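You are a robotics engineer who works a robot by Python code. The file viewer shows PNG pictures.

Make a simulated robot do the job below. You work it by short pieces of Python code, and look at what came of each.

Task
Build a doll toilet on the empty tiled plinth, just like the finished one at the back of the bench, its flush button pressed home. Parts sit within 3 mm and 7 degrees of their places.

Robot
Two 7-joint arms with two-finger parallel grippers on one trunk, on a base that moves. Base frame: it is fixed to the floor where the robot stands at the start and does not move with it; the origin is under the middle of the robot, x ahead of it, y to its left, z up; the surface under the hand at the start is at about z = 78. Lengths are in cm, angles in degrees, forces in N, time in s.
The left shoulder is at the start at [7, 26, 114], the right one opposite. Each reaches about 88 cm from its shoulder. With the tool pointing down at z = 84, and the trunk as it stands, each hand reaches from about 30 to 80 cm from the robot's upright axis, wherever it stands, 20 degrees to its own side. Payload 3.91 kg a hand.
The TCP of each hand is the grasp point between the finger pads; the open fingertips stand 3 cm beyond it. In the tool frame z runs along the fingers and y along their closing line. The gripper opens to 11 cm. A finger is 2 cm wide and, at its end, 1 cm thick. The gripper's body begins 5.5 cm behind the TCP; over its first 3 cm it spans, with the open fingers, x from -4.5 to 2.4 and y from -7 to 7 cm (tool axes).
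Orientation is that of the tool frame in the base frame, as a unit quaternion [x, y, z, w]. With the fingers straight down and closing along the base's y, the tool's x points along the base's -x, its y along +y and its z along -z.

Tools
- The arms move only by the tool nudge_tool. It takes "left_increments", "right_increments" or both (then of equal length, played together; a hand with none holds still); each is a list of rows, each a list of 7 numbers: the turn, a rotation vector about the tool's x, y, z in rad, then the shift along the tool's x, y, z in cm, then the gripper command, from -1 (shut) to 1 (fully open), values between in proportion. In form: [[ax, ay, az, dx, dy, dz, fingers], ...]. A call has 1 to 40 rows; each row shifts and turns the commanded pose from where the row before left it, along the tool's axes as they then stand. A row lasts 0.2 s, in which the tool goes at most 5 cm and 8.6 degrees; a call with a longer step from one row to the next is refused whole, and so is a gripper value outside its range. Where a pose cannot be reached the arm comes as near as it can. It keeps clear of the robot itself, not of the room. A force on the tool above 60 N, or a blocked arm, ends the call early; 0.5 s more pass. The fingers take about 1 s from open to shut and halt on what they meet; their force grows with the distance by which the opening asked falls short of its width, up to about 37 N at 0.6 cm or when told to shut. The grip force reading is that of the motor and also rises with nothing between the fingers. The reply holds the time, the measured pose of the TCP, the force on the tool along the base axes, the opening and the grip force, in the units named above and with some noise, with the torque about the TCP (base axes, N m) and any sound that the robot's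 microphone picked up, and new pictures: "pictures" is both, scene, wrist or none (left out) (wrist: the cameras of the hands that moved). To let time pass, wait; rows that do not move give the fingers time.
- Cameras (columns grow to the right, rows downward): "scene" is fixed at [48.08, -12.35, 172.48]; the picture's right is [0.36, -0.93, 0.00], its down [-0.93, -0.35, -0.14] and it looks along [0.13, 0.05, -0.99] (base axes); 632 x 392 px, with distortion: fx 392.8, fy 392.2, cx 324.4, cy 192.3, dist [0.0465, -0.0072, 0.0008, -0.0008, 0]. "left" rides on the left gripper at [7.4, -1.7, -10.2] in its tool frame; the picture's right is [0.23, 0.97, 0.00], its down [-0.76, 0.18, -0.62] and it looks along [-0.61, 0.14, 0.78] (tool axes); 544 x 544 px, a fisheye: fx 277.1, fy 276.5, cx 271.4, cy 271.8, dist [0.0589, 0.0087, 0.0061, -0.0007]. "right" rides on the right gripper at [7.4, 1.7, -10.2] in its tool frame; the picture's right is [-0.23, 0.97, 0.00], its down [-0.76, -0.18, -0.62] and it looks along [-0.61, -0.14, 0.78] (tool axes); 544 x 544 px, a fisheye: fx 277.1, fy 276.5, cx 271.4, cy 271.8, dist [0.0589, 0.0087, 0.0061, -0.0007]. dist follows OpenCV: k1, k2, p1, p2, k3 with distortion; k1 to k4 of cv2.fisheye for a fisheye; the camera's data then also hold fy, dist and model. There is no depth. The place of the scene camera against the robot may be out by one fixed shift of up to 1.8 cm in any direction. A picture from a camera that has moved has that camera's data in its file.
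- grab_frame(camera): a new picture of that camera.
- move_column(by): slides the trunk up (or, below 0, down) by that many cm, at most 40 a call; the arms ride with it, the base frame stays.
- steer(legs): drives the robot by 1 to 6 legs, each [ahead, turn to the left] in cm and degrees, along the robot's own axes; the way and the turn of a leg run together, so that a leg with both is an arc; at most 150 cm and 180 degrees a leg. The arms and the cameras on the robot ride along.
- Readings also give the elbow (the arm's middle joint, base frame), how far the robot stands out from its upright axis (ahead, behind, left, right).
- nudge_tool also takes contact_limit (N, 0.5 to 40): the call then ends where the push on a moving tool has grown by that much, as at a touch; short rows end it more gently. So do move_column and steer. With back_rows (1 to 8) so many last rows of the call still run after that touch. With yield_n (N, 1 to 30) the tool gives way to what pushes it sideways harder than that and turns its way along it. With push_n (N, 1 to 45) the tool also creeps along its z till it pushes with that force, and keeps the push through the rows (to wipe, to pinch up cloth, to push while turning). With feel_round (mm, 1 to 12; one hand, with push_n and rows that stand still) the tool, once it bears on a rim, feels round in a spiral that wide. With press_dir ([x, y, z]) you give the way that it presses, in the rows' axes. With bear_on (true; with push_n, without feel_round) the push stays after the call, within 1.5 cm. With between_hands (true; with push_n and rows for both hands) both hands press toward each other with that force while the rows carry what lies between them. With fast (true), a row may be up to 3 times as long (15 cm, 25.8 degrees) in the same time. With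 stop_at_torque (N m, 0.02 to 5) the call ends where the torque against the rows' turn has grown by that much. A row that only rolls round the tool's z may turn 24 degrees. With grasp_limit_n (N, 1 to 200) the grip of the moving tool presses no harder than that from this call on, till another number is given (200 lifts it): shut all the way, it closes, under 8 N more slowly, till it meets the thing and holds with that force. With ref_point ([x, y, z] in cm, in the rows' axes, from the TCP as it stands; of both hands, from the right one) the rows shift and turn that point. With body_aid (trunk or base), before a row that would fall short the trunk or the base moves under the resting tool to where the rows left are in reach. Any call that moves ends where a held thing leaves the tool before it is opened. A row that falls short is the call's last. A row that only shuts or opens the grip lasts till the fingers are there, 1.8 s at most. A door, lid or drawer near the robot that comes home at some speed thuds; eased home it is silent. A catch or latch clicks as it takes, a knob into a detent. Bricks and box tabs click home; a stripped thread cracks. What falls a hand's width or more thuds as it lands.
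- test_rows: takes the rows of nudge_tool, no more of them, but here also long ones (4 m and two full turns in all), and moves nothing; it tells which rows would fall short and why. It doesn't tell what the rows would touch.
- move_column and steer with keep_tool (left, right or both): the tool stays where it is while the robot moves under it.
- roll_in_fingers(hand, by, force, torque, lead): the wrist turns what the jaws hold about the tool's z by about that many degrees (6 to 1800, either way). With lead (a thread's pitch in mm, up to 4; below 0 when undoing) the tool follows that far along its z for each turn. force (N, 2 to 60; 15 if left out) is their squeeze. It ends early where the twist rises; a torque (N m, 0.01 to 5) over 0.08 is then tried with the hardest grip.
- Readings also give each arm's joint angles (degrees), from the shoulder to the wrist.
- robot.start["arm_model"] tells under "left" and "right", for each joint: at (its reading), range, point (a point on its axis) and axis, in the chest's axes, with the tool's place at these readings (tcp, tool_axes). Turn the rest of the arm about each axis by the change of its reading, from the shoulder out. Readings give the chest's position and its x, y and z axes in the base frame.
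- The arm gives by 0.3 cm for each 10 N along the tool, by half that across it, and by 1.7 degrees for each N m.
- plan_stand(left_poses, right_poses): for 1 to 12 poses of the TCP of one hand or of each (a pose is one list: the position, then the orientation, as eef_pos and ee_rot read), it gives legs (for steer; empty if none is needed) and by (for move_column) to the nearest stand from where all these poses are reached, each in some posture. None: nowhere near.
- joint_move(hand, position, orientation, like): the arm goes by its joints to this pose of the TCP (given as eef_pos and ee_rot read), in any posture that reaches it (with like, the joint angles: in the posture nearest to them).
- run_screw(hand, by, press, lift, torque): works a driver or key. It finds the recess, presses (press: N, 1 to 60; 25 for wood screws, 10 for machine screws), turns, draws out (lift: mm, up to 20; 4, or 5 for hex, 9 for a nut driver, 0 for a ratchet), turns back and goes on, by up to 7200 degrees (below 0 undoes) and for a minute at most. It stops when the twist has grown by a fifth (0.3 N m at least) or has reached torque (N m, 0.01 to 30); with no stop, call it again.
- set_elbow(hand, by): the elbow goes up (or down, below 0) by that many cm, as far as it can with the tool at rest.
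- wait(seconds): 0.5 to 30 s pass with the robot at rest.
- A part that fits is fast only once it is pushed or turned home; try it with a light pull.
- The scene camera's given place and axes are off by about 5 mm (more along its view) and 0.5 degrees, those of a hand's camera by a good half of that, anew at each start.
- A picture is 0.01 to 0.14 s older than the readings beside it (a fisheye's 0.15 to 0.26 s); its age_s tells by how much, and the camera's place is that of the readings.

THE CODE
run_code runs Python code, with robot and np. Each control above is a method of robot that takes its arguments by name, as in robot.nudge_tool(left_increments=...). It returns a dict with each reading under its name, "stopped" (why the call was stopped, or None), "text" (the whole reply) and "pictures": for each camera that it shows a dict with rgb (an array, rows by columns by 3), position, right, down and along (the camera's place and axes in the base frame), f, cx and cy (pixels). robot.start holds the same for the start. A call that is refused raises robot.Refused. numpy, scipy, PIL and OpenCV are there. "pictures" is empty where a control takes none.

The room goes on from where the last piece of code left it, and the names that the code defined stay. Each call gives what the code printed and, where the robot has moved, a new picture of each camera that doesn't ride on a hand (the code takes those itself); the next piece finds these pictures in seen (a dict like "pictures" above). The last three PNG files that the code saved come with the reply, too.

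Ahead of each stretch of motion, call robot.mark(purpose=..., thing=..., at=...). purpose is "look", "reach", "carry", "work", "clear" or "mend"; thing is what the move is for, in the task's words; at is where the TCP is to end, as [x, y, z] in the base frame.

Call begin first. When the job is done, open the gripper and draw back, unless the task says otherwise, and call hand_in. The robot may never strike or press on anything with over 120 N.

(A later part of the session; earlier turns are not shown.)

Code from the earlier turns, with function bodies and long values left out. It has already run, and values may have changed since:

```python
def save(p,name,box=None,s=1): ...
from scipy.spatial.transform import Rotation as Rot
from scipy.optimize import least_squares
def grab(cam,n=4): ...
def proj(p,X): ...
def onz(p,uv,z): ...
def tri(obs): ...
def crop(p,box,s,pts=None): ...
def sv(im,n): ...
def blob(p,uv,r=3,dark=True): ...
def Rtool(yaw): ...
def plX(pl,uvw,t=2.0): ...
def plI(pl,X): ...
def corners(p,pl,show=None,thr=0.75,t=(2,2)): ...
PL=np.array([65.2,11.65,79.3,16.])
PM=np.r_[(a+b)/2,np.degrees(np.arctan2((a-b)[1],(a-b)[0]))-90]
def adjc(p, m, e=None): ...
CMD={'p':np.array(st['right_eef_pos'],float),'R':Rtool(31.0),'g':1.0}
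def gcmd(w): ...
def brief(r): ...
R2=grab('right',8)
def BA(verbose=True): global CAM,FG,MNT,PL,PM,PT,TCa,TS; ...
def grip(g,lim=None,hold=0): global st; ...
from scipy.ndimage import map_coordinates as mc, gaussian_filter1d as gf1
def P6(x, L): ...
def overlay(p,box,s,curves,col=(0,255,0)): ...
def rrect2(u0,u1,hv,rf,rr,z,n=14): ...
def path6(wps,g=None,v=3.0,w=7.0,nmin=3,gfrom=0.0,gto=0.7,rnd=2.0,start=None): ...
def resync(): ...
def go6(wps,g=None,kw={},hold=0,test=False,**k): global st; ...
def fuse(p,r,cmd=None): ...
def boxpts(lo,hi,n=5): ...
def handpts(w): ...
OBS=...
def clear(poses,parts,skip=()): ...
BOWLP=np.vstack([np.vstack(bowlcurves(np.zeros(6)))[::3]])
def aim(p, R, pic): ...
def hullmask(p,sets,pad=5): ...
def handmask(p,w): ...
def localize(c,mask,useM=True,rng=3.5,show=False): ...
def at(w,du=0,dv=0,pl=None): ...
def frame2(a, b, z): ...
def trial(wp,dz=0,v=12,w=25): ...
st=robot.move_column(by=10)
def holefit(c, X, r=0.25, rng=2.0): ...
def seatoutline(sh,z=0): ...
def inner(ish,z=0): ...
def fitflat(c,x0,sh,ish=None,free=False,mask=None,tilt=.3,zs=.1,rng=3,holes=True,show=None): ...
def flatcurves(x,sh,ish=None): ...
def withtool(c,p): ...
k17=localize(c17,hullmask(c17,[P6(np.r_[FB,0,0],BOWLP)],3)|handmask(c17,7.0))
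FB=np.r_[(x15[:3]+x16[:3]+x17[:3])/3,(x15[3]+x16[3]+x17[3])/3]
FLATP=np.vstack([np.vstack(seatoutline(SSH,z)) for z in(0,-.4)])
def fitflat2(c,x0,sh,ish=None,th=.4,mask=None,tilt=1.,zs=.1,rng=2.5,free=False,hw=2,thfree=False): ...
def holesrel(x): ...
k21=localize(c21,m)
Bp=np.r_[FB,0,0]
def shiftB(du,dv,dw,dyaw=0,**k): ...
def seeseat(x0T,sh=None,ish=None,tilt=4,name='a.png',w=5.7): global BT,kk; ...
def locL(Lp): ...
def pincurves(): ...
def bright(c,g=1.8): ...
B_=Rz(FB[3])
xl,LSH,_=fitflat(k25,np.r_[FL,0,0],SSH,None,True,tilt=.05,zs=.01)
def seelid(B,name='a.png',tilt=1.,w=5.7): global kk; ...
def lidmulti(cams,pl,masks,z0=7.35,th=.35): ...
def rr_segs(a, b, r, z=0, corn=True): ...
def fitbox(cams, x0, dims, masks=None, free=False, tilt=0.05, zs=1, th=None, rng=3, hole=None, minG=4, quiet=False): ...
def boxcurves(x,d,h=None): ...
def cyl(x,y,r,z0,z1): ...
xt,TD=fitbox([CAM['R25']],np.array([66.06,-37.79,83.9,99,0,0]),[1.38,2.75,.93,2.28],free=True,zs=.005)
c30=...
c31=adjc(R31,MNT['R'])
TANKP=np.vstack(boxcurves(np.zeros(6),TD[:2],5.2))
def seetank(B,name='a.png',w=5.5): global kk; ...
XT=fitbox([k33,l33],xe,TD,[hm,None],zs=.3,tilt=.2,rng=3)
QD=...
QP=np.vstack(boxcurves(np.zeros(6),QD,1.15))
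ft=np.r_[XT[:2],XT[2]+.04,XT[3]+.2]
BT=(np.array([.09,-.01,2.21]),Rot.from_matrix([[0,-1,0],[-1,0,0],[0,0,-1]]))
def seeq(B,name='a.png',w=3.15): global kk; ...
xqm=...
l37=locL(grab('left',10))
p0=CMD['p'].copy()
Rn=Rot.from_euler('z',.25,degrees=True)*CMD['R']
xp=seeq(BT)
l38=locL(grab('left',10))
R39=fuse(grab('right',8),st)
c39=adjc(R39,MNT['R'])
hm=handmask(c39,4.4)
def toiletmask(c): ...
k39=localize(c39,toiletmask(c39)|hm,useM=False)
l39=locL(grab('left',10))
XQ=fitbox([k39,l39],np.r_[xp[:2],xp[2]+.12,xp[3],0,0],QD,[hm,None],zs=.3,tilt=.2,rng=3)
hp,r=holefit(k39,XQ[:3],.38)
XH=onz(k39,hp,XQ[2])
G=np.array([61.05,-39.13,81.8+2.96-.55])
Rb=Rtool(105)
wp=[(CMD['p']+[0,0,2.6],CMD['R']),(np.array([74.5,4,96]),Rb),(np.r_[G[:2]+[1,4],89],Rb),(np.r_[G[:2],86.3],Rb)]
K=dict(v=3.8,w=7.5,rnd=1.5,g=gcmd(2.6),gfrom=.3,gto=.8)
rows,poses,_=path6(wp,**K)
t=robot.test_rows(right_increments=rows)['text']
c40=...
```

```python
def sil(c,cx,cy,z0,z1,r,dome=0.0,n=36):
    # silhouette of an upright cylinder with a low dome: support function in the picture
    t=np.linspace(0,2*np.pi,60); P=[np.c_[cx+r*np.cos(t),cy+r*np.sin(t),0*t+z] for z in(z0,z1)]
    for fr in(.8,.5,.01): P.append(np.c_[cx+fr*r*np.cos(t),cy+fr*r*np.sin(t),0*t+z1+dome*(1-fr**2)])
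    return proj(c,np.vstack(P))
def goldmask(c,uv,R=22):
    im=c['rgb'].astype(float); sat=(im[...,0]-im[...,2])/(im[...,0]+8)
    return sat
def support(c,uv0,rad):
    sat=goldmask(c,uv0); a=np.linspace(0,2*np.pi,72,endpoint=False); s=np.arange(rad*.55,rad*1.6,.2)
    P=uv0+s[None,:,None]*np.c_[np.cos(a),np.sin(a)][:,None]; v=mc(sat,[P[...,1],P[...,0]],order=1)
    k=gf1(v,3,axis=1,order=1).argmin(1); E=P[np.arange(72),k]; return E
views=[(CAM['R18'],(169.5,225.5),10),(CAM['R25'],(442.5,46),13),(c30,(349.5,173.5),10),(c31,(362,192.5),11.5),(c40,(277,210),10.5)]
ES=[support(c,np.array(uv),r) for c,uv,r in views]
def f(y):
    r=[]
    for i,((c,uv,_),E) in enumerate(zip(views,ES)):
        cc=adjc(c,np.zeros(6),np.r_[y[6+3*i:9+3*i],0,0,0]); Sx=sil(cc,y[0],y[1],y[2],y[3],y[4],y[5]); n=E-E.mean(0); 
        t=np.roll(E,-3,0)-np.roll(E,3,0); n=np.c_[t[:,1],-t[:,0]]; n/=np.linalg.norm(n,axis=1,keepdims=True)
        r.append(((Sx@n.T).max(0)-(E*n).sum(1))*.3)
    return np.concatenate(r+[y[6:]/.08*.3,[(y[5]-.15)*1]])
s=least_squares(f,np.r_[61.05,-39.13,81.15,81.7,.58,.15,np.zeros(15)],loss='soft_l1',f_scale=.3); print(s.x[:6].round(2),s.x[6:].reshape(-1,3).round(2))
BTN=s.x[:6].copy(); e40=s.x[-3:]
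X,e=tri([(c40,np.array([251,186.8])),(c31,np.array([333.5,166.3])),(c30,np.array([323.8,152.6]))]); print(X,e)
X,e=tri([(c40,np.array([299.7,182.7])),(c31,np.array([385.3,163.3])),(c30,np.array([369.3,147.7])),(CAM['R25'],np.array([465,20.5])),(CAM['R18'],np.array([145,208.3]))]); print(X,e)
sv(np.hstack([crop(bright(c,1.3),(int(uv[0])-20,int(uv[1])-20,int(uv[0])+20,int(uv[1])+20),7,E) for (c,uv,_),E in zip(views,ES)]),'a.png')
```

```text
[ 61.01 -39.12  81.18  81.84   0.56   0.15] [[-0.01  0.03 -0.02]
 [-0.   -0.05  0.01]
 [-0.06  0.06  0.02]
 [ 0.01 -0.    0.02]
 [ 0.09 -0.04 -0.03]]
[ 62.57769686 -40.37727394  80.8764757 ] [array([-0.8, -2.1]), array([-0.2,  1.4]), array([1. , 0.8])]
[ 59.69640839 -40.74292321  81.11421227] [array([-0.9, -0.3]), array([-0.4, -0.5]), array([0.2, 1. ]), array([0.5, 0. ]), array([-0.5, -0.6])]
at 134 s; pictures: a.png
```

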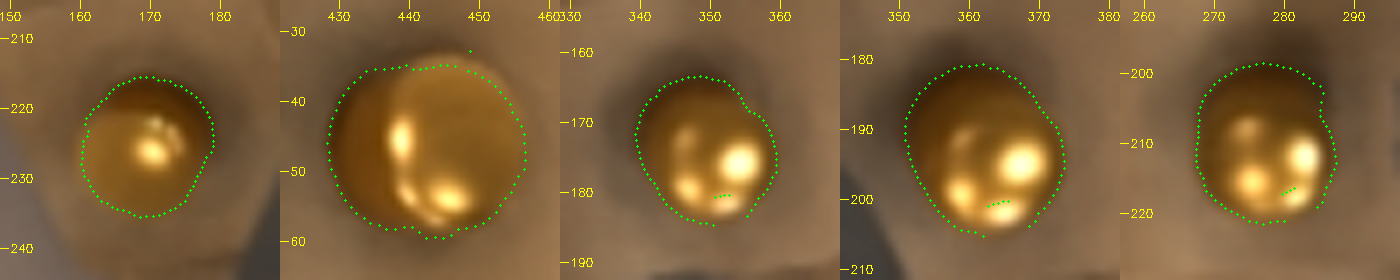

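```python
G=np.r_[BTN[:2],81.24+2.96]-e40
go6([aim(G,Rb,c40)],g=gcmd(2.0),v=.7,gto=1,kw={'contact_limit':3})
grip(-1,25,hold=1)
R41=fuse(grab('right',8),st,1); c41=adjc(R41,MNT['R'])
tc=TCa|{'rgb':R41['rgb']}
sv(overlay(bright(tc,1.4),(230,180,320,270),11,cyl(0,0,.56,2.35,3.03)),'a.png')
```

```text
t 136.2 pos [60.98, -38.95, 84.26] yaw 105.0 z-axis [-0.001 -0.002] F [0.3, 0.0, -0.5] M [-0.03, 0.02, 0.04] w 1.99 ff 0.0 q [93.0, 97.9, -123.1, 104.7, -60.8, -7.8, 21.0] stopped stopped in row 7 (right hand): the force on the tool changed by as much as was asked; the commanded pose now lies on the row's line, as far along as the tool got
  >> right joints allow a turn about the tool's z of: [150.0, -190.0]
  >> stopped in row 7 (right hand): the force on the tool changed by as much as was asked; the commanded pose now lies on the row's line, as far along as the tool got
  meas-cmd [0.14 0.06 0.13] [-0.16 -0.04  0.19]
t 137.3 pos [60.95, -38.99, 84.26] yaw 105.0 z-axis [ 0. -0.] F [0.5, 0.5, 1.2] M [0.05, -0.02, 0.03] w 1.06 ff 22.7 q [92.9, 98.0, -123.0, 104.7, -60.8, -7.7, 20.9] stopped None
  >> right joints allow a turn about the tool's z of: [150.0, -190.0]
at 137 s; pictures: scene, a.png
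```

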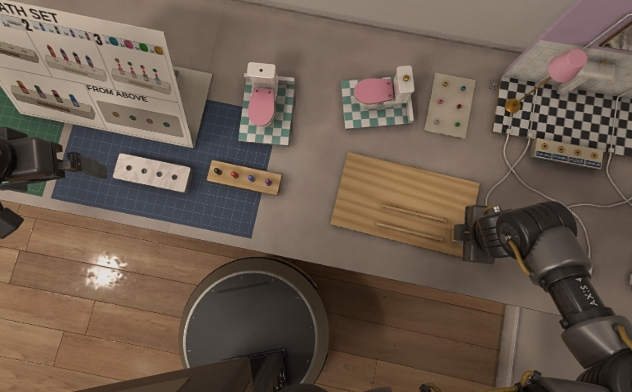

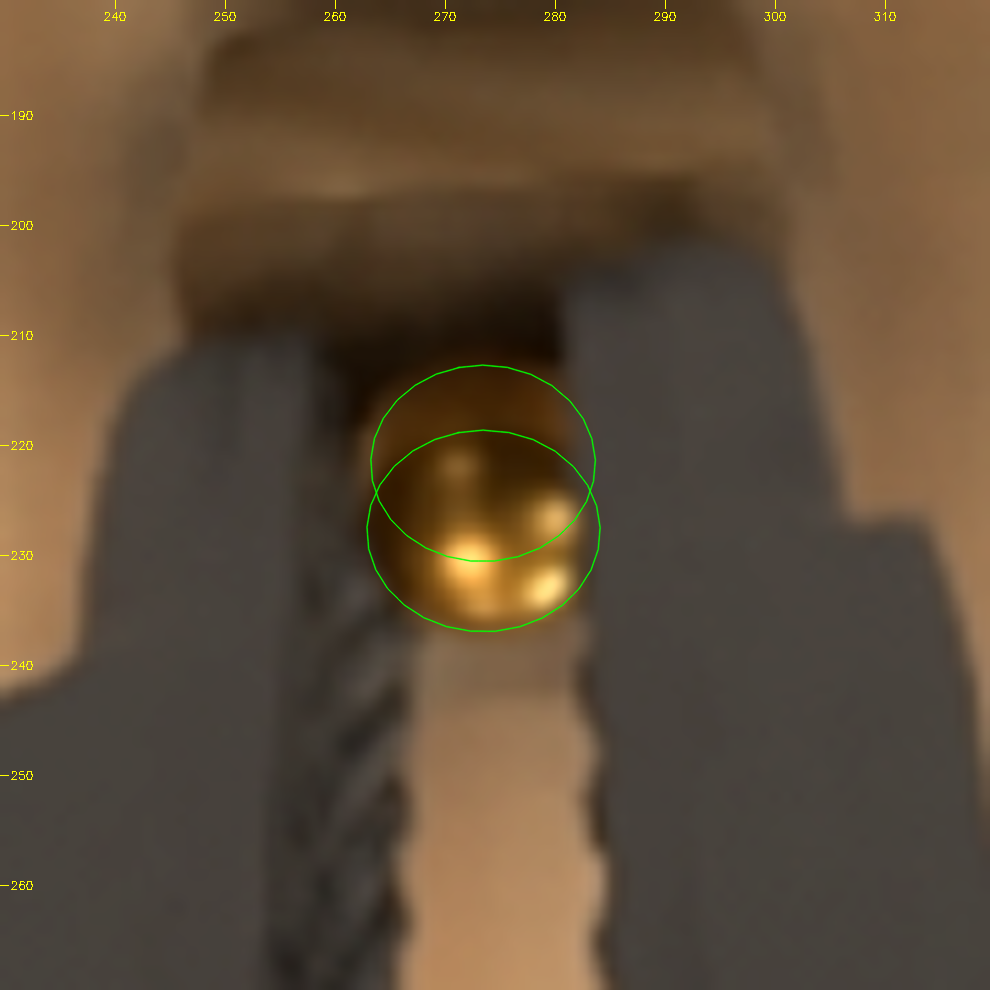

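```python
OBS['tank2']=(np.r_[XT[:2],XT[2]-5.2,XT[3]],[-1.57,-2.95,0],[1.57,2.95,5.8])
pT=XH+[0,0,2.96+3.1]
robot.mark(purpose='carry',thing='flush button',at=list(XH+[0,0,3.0]))
R0_=CMD['R']
go6([(CMD['p']+[0,0,3.2],R0_)],v=.9,kw={'contact_limit':12})
R42=fuse(grab('right',8),st,1); tc=TCa|{'rgb':R42['rgb']}
sv(overlay(bright(tc,1.4),(230,170,320,260),11,cyl(0,0,.56,2.3,2.98)+cyl(0,0,.28,4,5)),'a.png')
wp=[(CMD['p']+[.3,1.5,2.5],Rb),(np.array([70,-10,97]),Rb),(pT+[-1.5,-3,1.0],Rb),(pT,Rb)]
K=dict(v=3.2,w=6.5,rnd=2)
rows,poses,_=path6(wp,**K); clear(poses,handpts(1.1)|{'stem':boxpts([-.3,-.3,3],[.3,.3,5.5])},skip=('btn',)); t=robot.test_rows(right_increments=rows)['text']; print(len(rows),t)
```

```text
t 139.3 pos [61.08, -38.95, 87.45] yaw 105.0 z-axis [ 0. -0.] F [-0.8, -0.2, -1.4] M [0.0, -0.01, 0.0] w 1.07 ff 22.6 q [94.2, 100.6, -116.0, 107.3, -69.2, -7.1, 21.6] stopped None
  >> right joints allow a turn about the tool's z of: [150.0, -190.0]
  meas-cmd [0.05 0.03 0.01] [ 0.07 -0.01  0.08]
{('stem', 'tank2'): (0.56, 21), ('stem', 'block'): (1.31, 0)}
22 every row is in reach
at 139 s; pictures: scene, a.png
```

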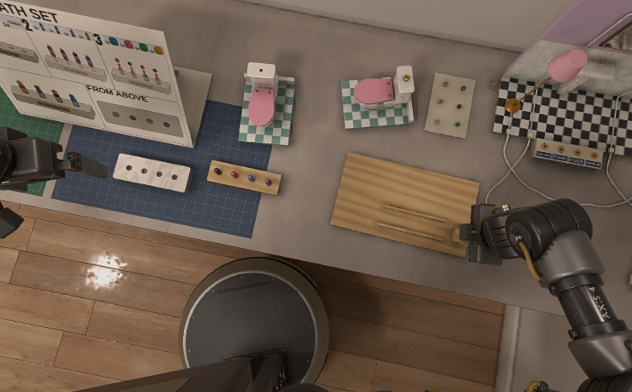

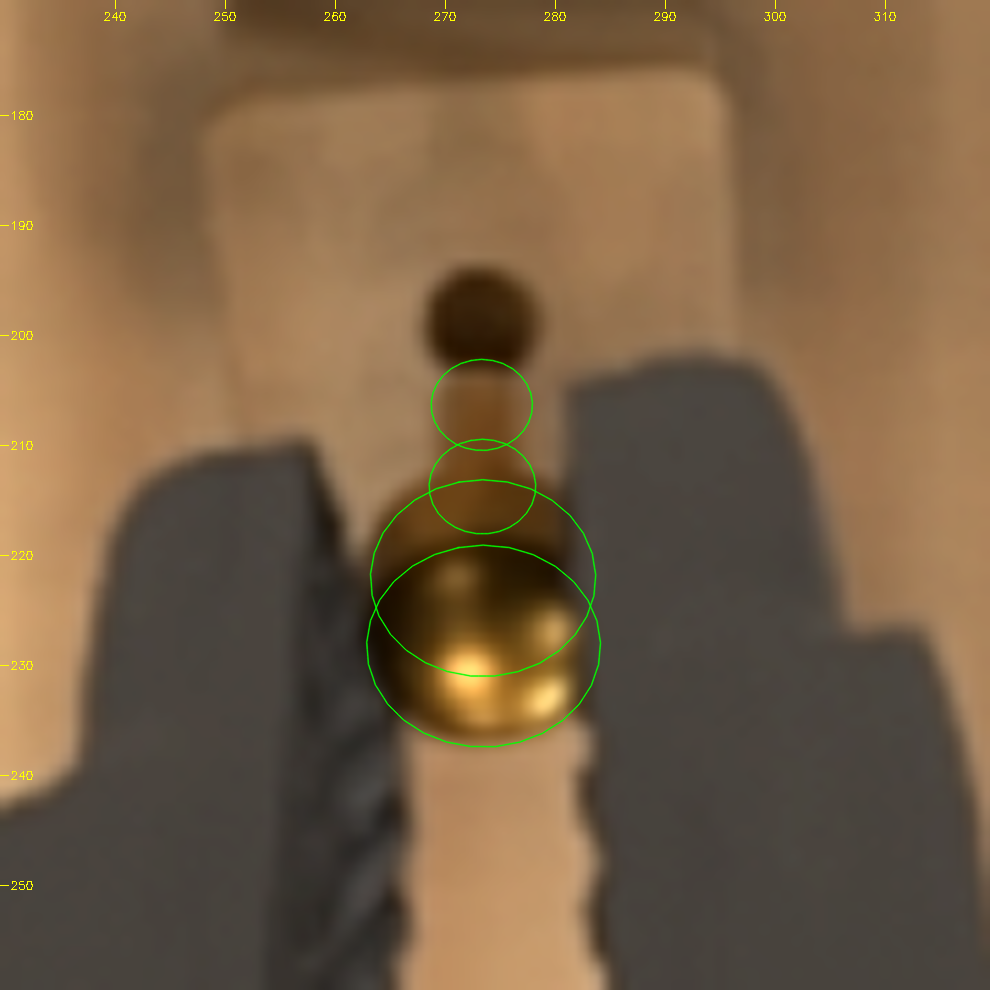

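```python
print('block hole in tool',onz(TCa,blob(R42,(273.2,198.7),7),6.16).round(3))
pT=XH+[0,0,2.96+2.7]
wp=[(CMD['p']+[.3,1.5,2.5],Rb),(np.array([70,-10,97]),Rb),(pT+[-1.5,-3,1.2],Rb),(pT,Rb)]
go6(wp,hold=2,**K)
def seeb(name='a.png'):
    global kk
    Rr=fuse(grab('right',8),st); c=adjc(Rr,MNT['R']); hm=handmask(c,1.1)
    kk=localize(c,toiletmask(c)|hm,useM=False)
    x=fitbox([kk],XQ,QD,[hm],zs=.03,tilt=.05,rng=3,quiet=True)
    Hh=x[:3]+(XH-XQ[:3]); print('lid shift',(x[:3]-XQ[:3]).round(2),'hole in tool',kk['tR'].inv().apply(Hh-kk['tp']).round(3),'(map)',kk['tR'].inv().apply(XH-kk['tp']).round(3),'tool z',kk['tR'].as_matrix()[:2,2].round(4))
    sv(np.hstack([crop(bright(kk,1.3),(240,165,305,250),10),overlay(bright(kk,1.3),(240,165,305,250),10,cyl(XH[0],XH[1],.37,XH[2],XH[2])+boxcurves(XQ,QD))]),name)
seeb()
l43=locL(grab('left',10))
sv(crop(l43,(15,220,90,290),12),'b.png')
```

```text
block hole in tool [-0.043 -0.01   6.16 ]
t 144.2 pos [77.59, 14.59, 97.41] yaw 105.0 z-axis [ 0. -0.] F [1.0, 0.4, -0.6] M [-0.03, -0.01, 0.01] w 1.07 ff 22.0 q [98.7, 15.2, -118.9, 54.5, -72.7, 22.1, 56.6] stopped None
  >> right joints allow a turn about the tool's z of: [120.0, -240.0]
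  meas-cmd [-0.01  0.08  0.09] [-0.   -0.   -0.05]
localize [-0.1  -0.01 -0.01 -0.04  0.18  0.03] n 163 0 med 0.07
lid shift [  631.74 -2212.15     0.  ] hole in tool [2300.285  -38.47     4.507] (map) [ 0.015 -0.182  5.691] tool z [-0.0038 -0.0005]
L 12 [ 0.01 -0.    0.05  0.03 -0.1   0.04]
at 144 s; pictures: scene, a.png, b.png
```

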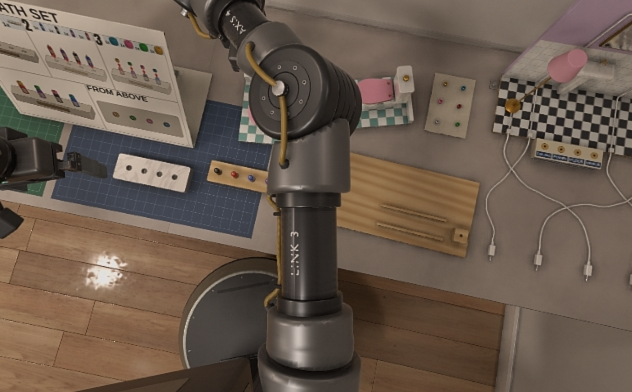

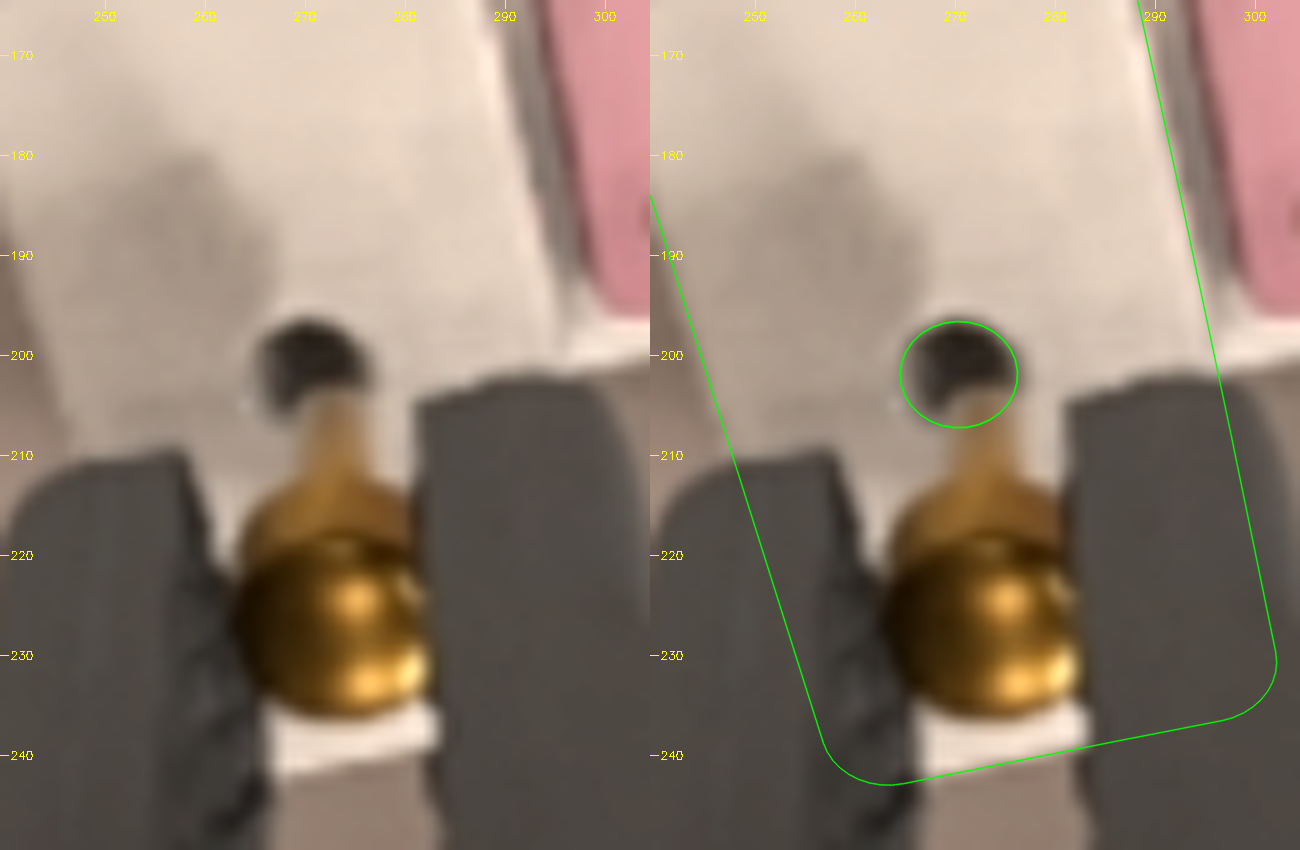

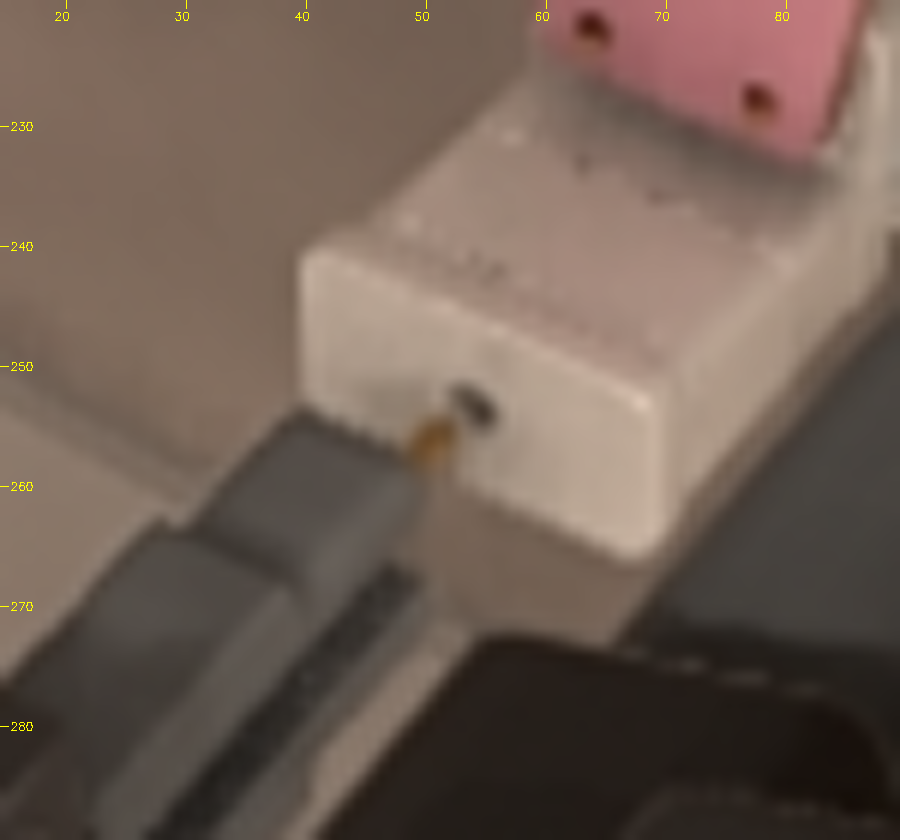

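```python
def seeb(name='a.png'):
    global kk,hT
    Rr=fuse(grab('right',8),st); c=adjc(Rr,MNT['R']); hm=handmask(c,1.1)
    kk=localize(c,toiletmask(c)|hm,useM=False); hT=kk['tR'].inv().apply(XH-kk['tp'])
    print('hole in tool',hT.round(3),'tool z',kk['tR'].as_matrix()[:2,2].round(4))
    sv(np.hstack([crop(bright(kk,1.3),(240,165,305,250),10),overlay(bright(kk,1.3),(240,165,305,250),10,cyl(XH[0],XH[1],.37,XH[2],XH[2])+boxcurves(XQ,QD))]),name)
go6([(CMD['p']+CMD['R'].apply([.02,-.155,.6]),CMD['R'])],v=.2,hold=1)
seeb()
```

```text
t 145.9 pos [77.66, 14.6, 96.8] yaw 105.0 z-axis [ 0. -0.] F [0.1, -0.2, -0.6] M [-0.02, -0.01, 0.01] w 1.07 ff 22.9 q [98.0, 14.9, -119.2, 53.6, -72.2, 22.1, 56.2] stopped None
  >> right joints allow a turn about the tool's z of: [120.0, -240.0]
  meas-cmd [-0.09  0.07  0.08] [-0.   -0.   -0.05]
localize [-0.03 -0.04 -0.01 -0.05  0.14  0.07] n 163 0 med 0.07
hole in tool [-8.000e-03  1.000e-03  5.074e+00] tool z [-0.0029 -0.0004]
at 146 s; pictures: scene, a.png
```

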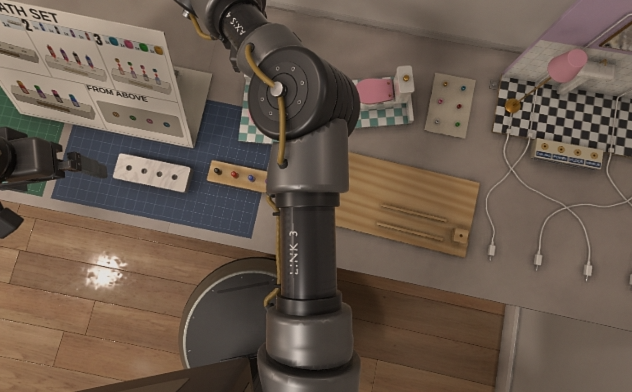

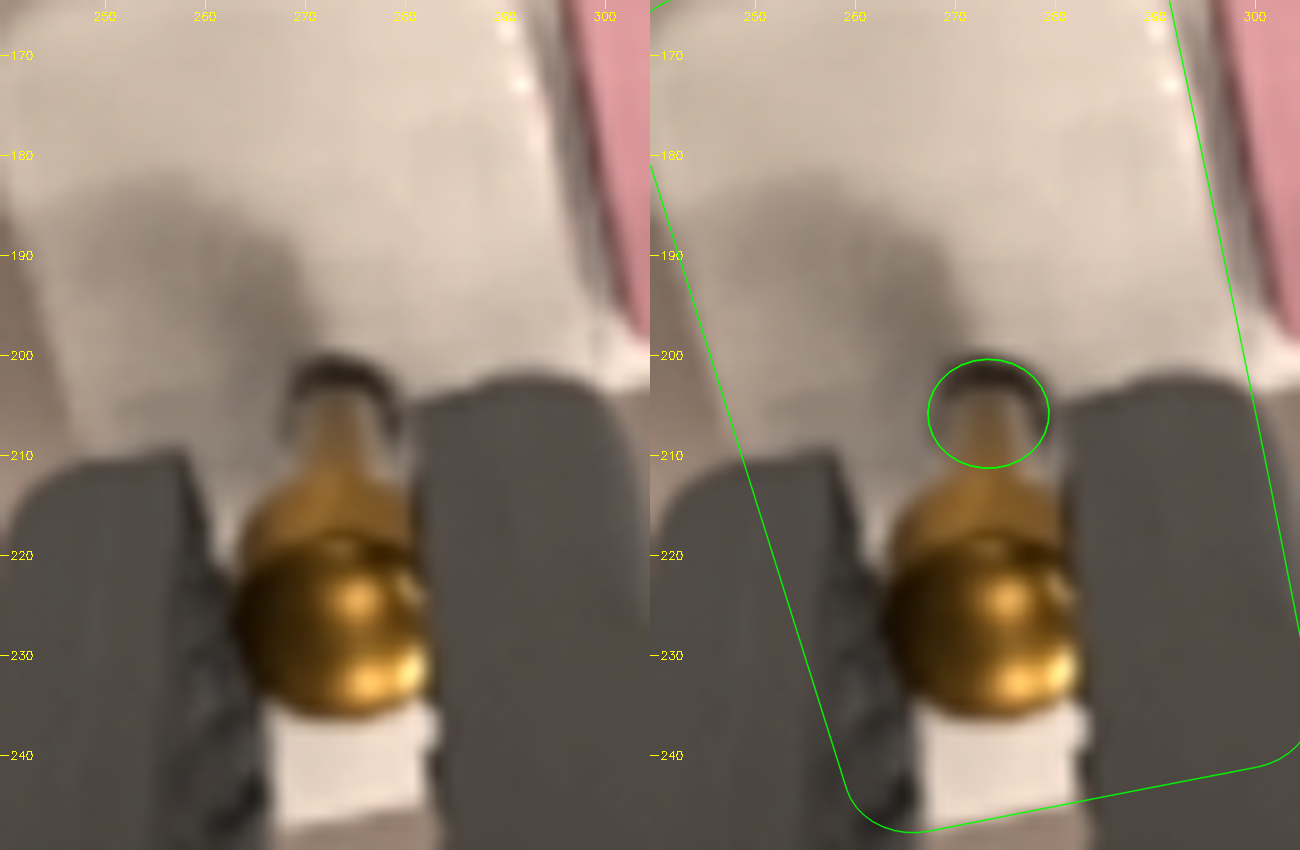

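```python
go6([(CMD['p']-[0,0,2.3],CMD['R'])],v=.2,kw={'contact_limit':4})
seeb()
l44=locL(grab('left',10)); sv(crop(l44,(15,220,90,290),12),'b.png')
```

```text
t 148.7 pos [77.77, 14.57, 95.27] yaw 105.0 z-axis [-0.003 -0.   ] F [-1.2, 0.2, -1.3] M [0.01, 0.0, -0.02] w 1.07 ff 22.5 q [96.5, 14.6, -119.3, 52.5, -71.3, 21.6, 55.9] stopped stopped in row 11 (right hand): the force on the tool changed by as much as was asked; the commanded pose now lies on the row's line, as far along as the tool got
  >> right joints allow a turn about the tool's z of: [120.0, -240.0]
  >> stopped in row 11 (right hand): the force on the tool changed by as much as was asked; the commanded pose now lies on the row's line, as far along as the tool got
  meas-cmd [0.02 0.04 0.85] [-0.02  0.16 -0.05]
localize [-0.09  0.07  0.03  0.02  0.26  0.08] n 172 0 med 0.07
hole in tool [2.000e-03 8.800e-02 3.654e+00] tool z [-0.0054 -0.0008]
L 11 [ 0.04  0.    0.03  0.02 -0.07  0.05]
at 149 s; pictures: scene, a.png, b.png
```

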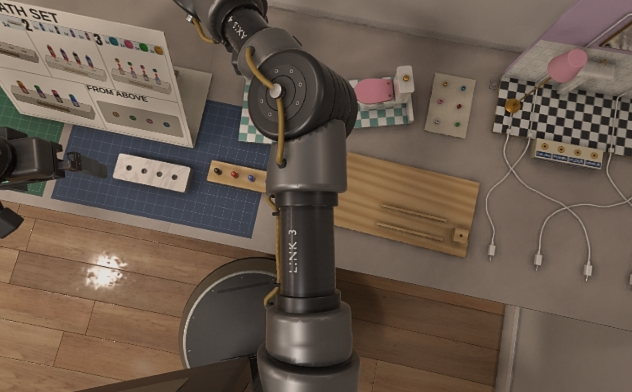

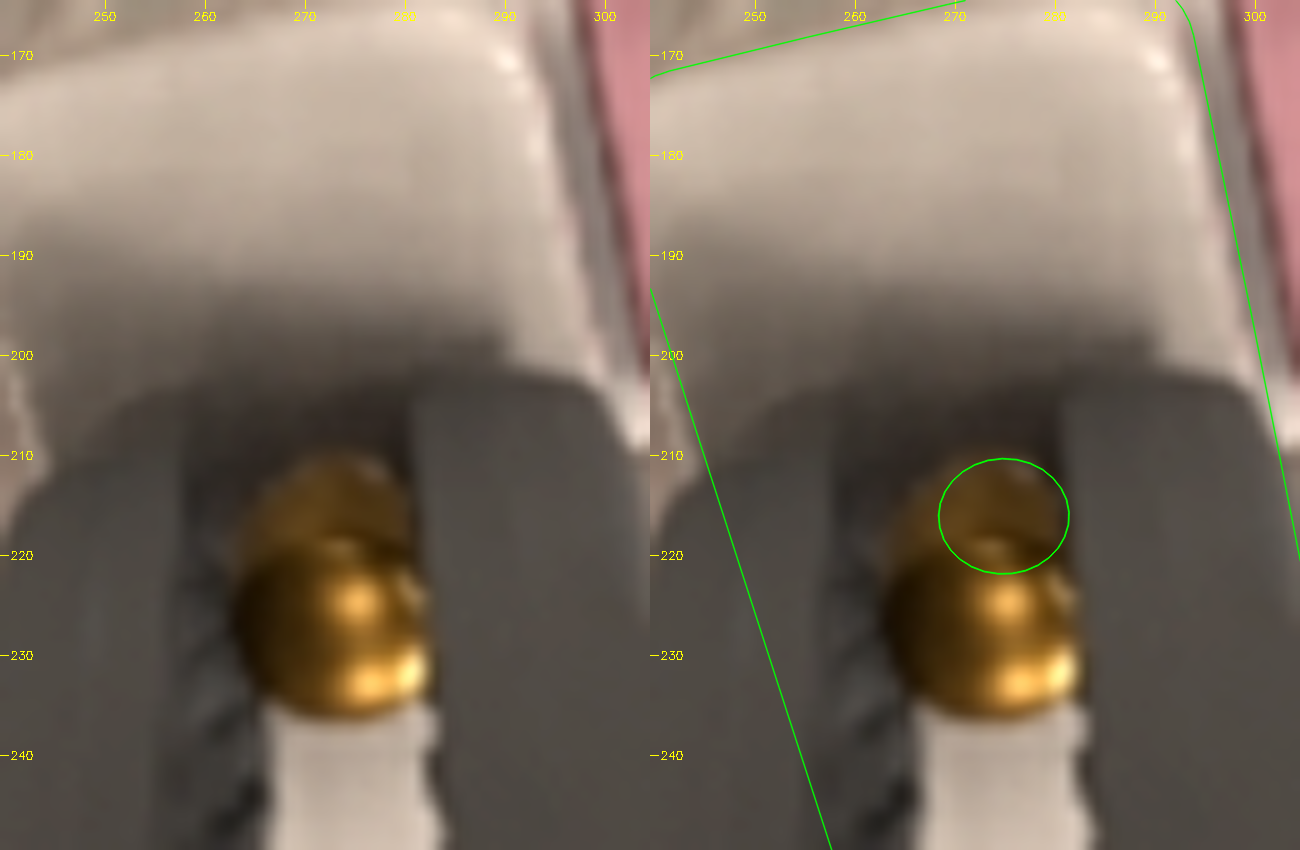

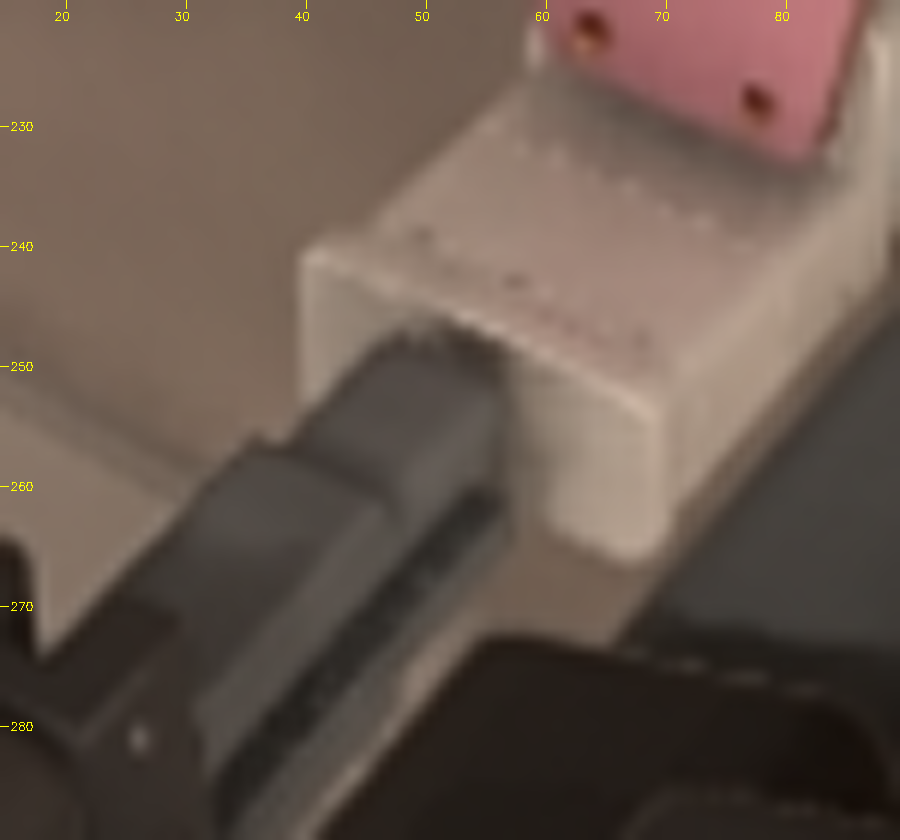

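```python
robot.mark(purpose='work',thing='flush button',at=list(XH+[0,0,2.97]))
p0=CMD['p'].copy(); d=CMD['R'].apply([0,.07,0])
go6([(p0+d,CMD['R']),(p0+d-[0,0,1.2],CMD['R'])],v=.1,rnd=.02,kw={'contact_limit':14})
seeb()
l45=locL(grab('left',10)); sv(overlay(l45,(25,180,105,280),9,boxcurves(XQ,QD)+flatcurves(at(7.45,du=-.03,dv=-.03,pl=FB),LSH)[:4]),'b.png')
```

```text
t 152.1 pos [77.57, 14.46, 94.8] yaw 105.0 z-axis [ 0. -0.] F [0.3, -1.6, 11.1] M [-0.02, 0.06, -0.01] w 1.06 ff 23.0 q [95.8, 14.5, -119.2, 52.1, -70.9, 21.2, 55.9] stopped None
  >> right joints allow a turn about the tool's z of: [120.0, -240.0]
  >> heard: snap
  meas-cmd [-0.21  0.02  0.72] [ 0.07 -0.05  0.08]
localize [-0.02  0.03 -0.01 -0.01  0.19  0.05] n 167 0 med 0.07
hole in tool [ 0.039 -0.014  3.101] tool z [-0.0019 -0.001 ]
L 11 [-0.02 -0.05  0.04 -0.05  0.   -0.  ]
at 152 s; pictures: scene, a.png, b.png
```

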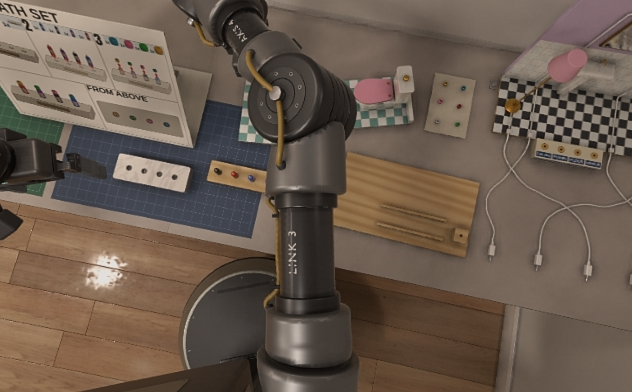

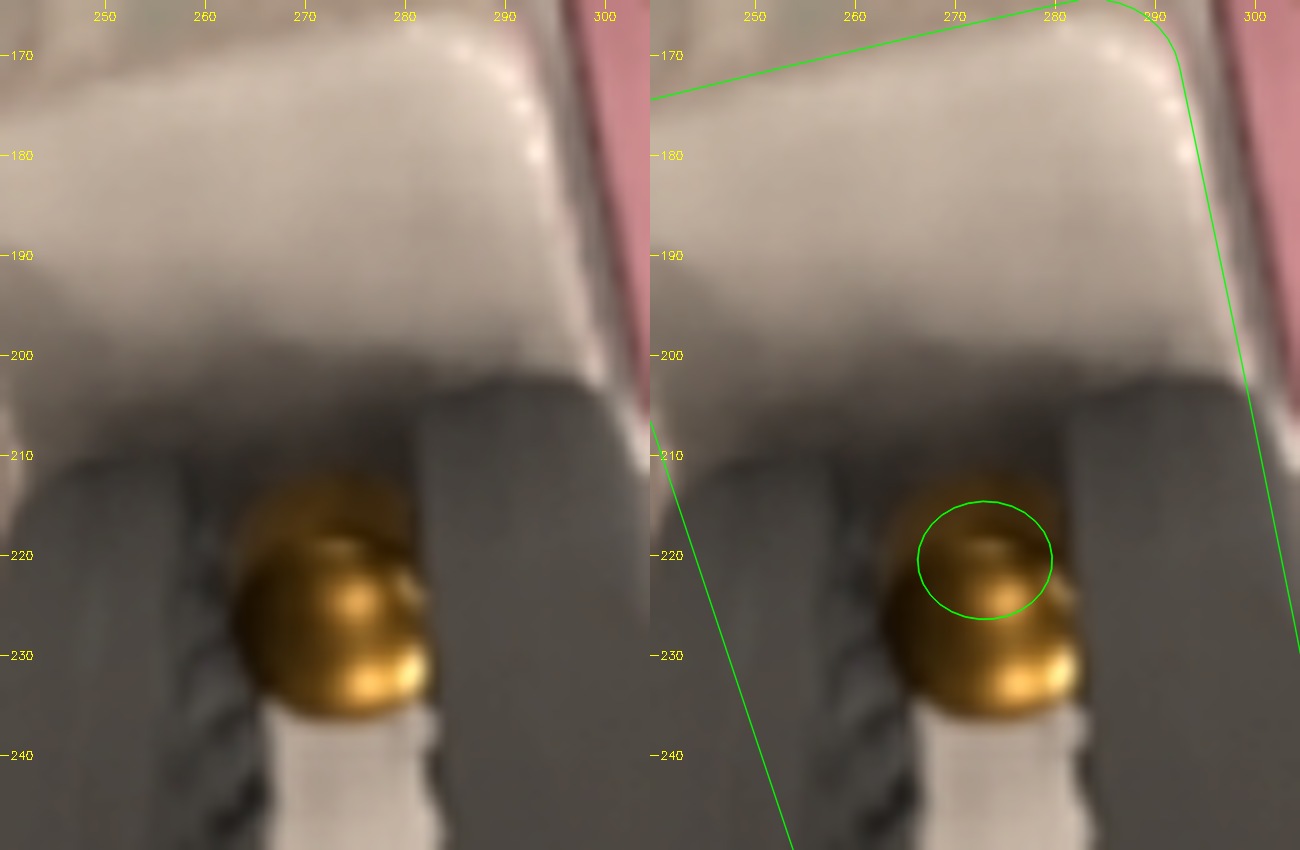

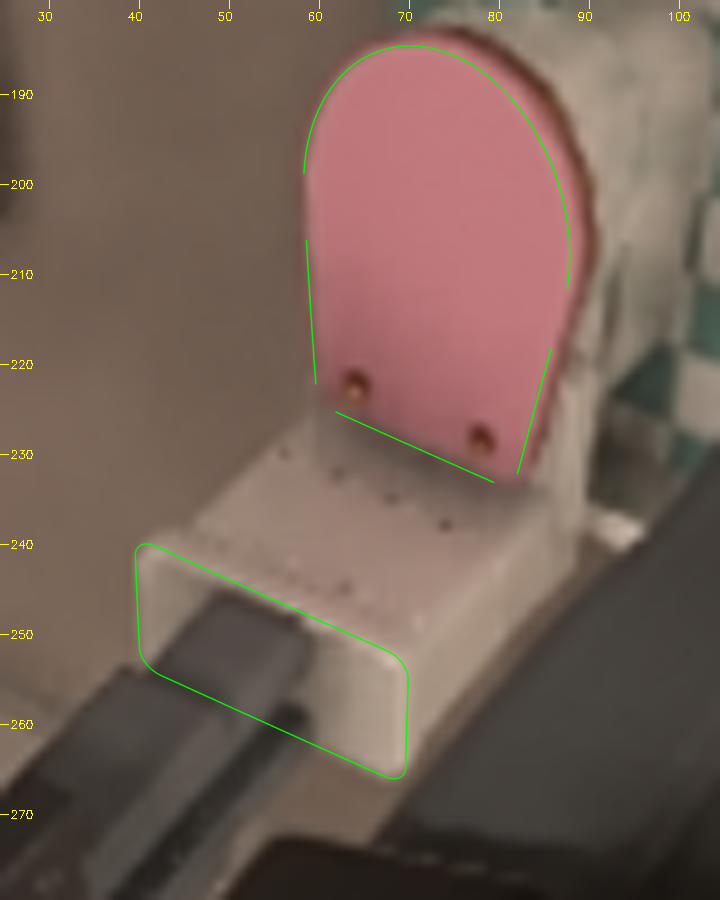

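```python
robot.mark(purpose='clear',thing='flush button',at=list(CMD['p']+[0,0,5]))
g1=gcmd(2.6)
st=robot.nudge_tool(right_increments=[[0,0,0,0,0,-.2,gcmd(1.6)],[0,0,0,0,0,-.12,g1],[0,0,0,0,0,0,g1],[0,0,0,0,0,-.15,g1],[0,0,0,0,0,-.5,g1],[0,0,0,0,0,-1.1,gcmd(3.5)],[0,0,0,0,0,-1.3,gcmd(5)],[0,0,0,0,0,-.9,gcmd(6.5)],[0,0,0,0,0,-.3,gcmd(7)],[0,0,0,0,0,0,gcmd(7)]]); brief(st); CMD['g']=gcmd(7); resync()
R46=fuse(grab('right',10),st); c46=adjc(R46,MNT['R']); hm=handmask(c46,7)
k46=localize(c46,toiletmask(c46)|hm,useM=False); l46=locL(grab('left',10))
XQ2=fitbox([k46,l46],XQ,QD,[hm,None],zs=.3,tilt=.2,rng=3); print('lid',plI(PL,XQ2[:3]).round(3),round(XQ2[3]-PL[3],2))
def btn(x,dz=0): return cyl(x[0],x[1],.56,x[2]+dz,x[2]+dz+.68)
sv(np.hstack([crop(bright(k46,1.2),(225,125,325,245),6),overlay(bright(k46,1.2),(225,125,325,245),6,boxcurves(XQ2,QD)+btn(XQ2))]),'a.png')
sv(np.hstack([crop(l46,(30,225,85,275),12),overlay(l46,(30,225,85,275),12,boxcurves(XQ2,QD)+btn(XQ2))]),'b.png')
sv(np.hstack([overlay(CAM['R1'],(80,240,135,300),10,boxcurves(xqm,QD)+btn(xqm)),overlay(k21,(0,345,55,405),10,boxcurves(xqm,QD)+btn(xqm))]),'c.png')
```

```text
t 154.1 pos [77.62, 14.45, 98.85] yaw 105.0 z-axis [ 0. -0.] F [0.0, 0.5, 0.2] M [-0.03, 0.02, 0.02] w 6.98 ff 0.0 q [99.8, 15.3, -117.9, 54.2, -74.6, 22.2, 55.7] stopped None
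  >> right joints allow a turn about the tool's z of: [120.0, -240.0]
localize [-0.03  0.03 -0.19 -0.02  0.06  0.08] n 165 0 med 0.07
L 12 [-0.09  0.01  0.01  0.04  0.05  0.05]
box [ 7.756e+01  1.444e+01  9.167e+01  1.610e+01 -5.000e-02  1.200e-01] [1.57 2.95] 37 0.12
lid [12.568 -0.15  12.299] 0.85
at 154 s; pictures: scene, a.png, b.png, c.png
```

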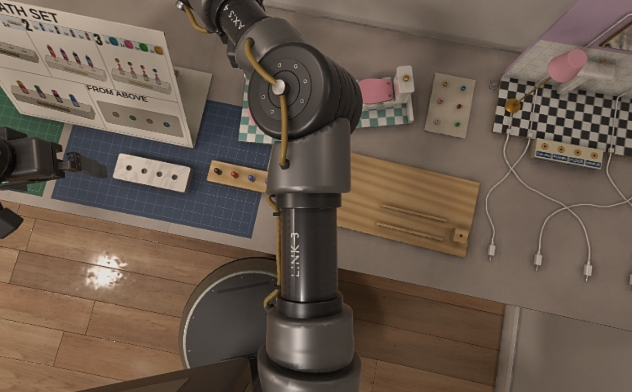

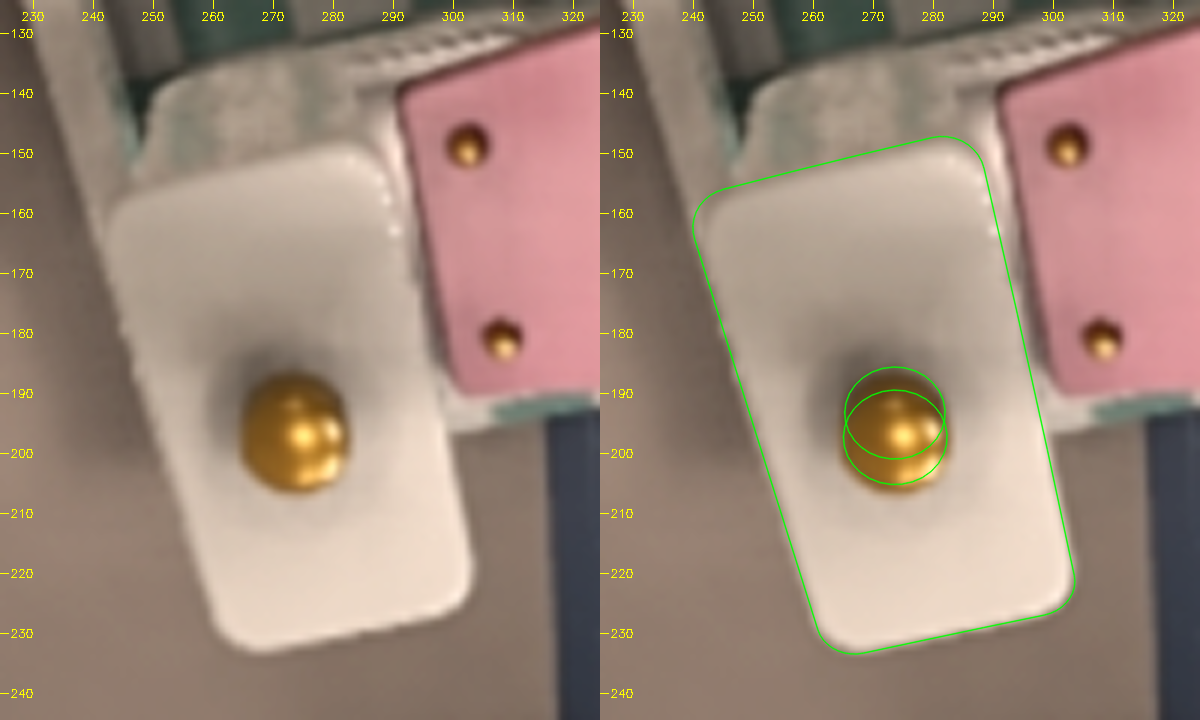

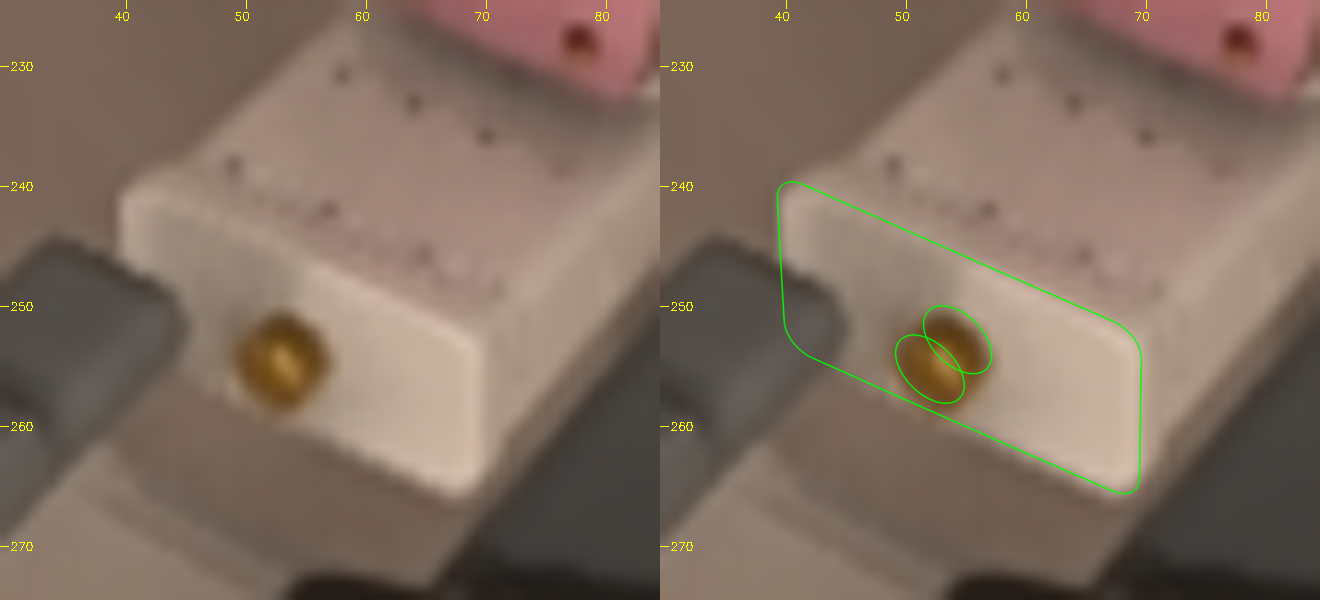

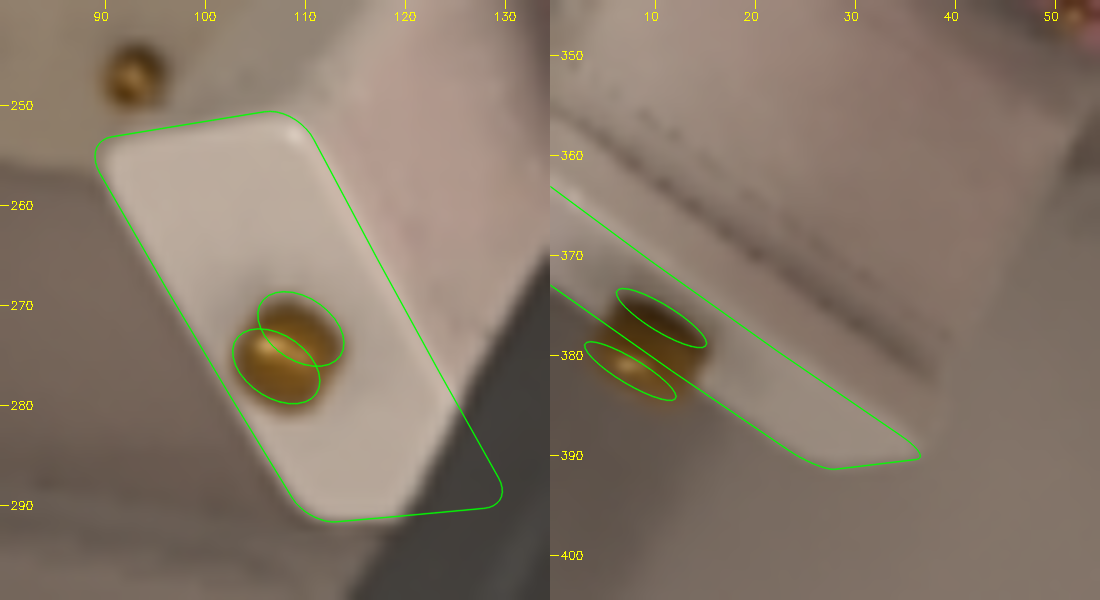

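```python
robot.mark(purpose='clear',thing='doll toilet',at=[63,-6,100])
wp=[(np.array([63,-6,100.]),CMD['R'])]
rows,poses,_=path6(wp,g=1,v=3.2); t=robot.test_rows(right_increments=rows)['text']; print(t)
if t.startswith('every'):
    go6(wp,g=1,v=3.2,hold=2)
    R47=fuse(grab('right',10),st); c47=adjc(R47,MNT['R']); S47=grab('scene',10)
    k47=localize(c47,toiletmask(c47)|handmask(c47,11))
    save(R47,'r.png',None,2)
    s47=CAM['S0']|{'rgb':S47['rgb']}
    sv(crop(S47,(225,45,435,160),6),'a.png')
    l47=locL(grab('left',10))
    ideal=flatcurves(at(7.5),LSH)[:4]+boxcurves(at(12.4,du=12.66),QD)+btn(at(12.4,du=12.66))+[P6(at(0),rrect2(3.8,12.25,1.75,1.7,1.0,0))]
    sv(overlay(l47,(30,165,115,275),9,ideal),'b.png')
    for k,pl in (('P',PL),('M',PM)):
        cc=corners(s47,pl,thr=.93)
        if cc: d=np.array([v[0]-proj(s47,plX(pl,[2*i,2*j,0])) for (i,j),v in cc.items()]); print('scene shift',k,len(cc),d.mean(0).round(2))
```

```text
every row is in reach
t 156.8 pos [63.13, -5.92, 99.82] yaw 105.1 z-axis [-0.002  0.001] F [-0.2, 0.6, 1.3] M [-0.02, -0.01, -0.02] w 10.99 ff 0.1 q [112.7, 52.5, -119.2, 123.0, -73.5, 5.7, 83.7] stopped None
  >> right joints allow a turn about the tool's z of: [80.0, -250.0]
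  meas-cmd [ 0.13  0.08 -0.18] [0.08 0.08 0.24]
localize [-0.18  0.01  0.03 -0.11  0.07 -0.02] n 160 12 med 0.1
L 11 [-0.06  0.   -0.01  0.02  0.08  0.04]
scene shift P 12 [-0.04 -0.02]
at 157 s; pictures: scene, r.png, a.png, b.png
```

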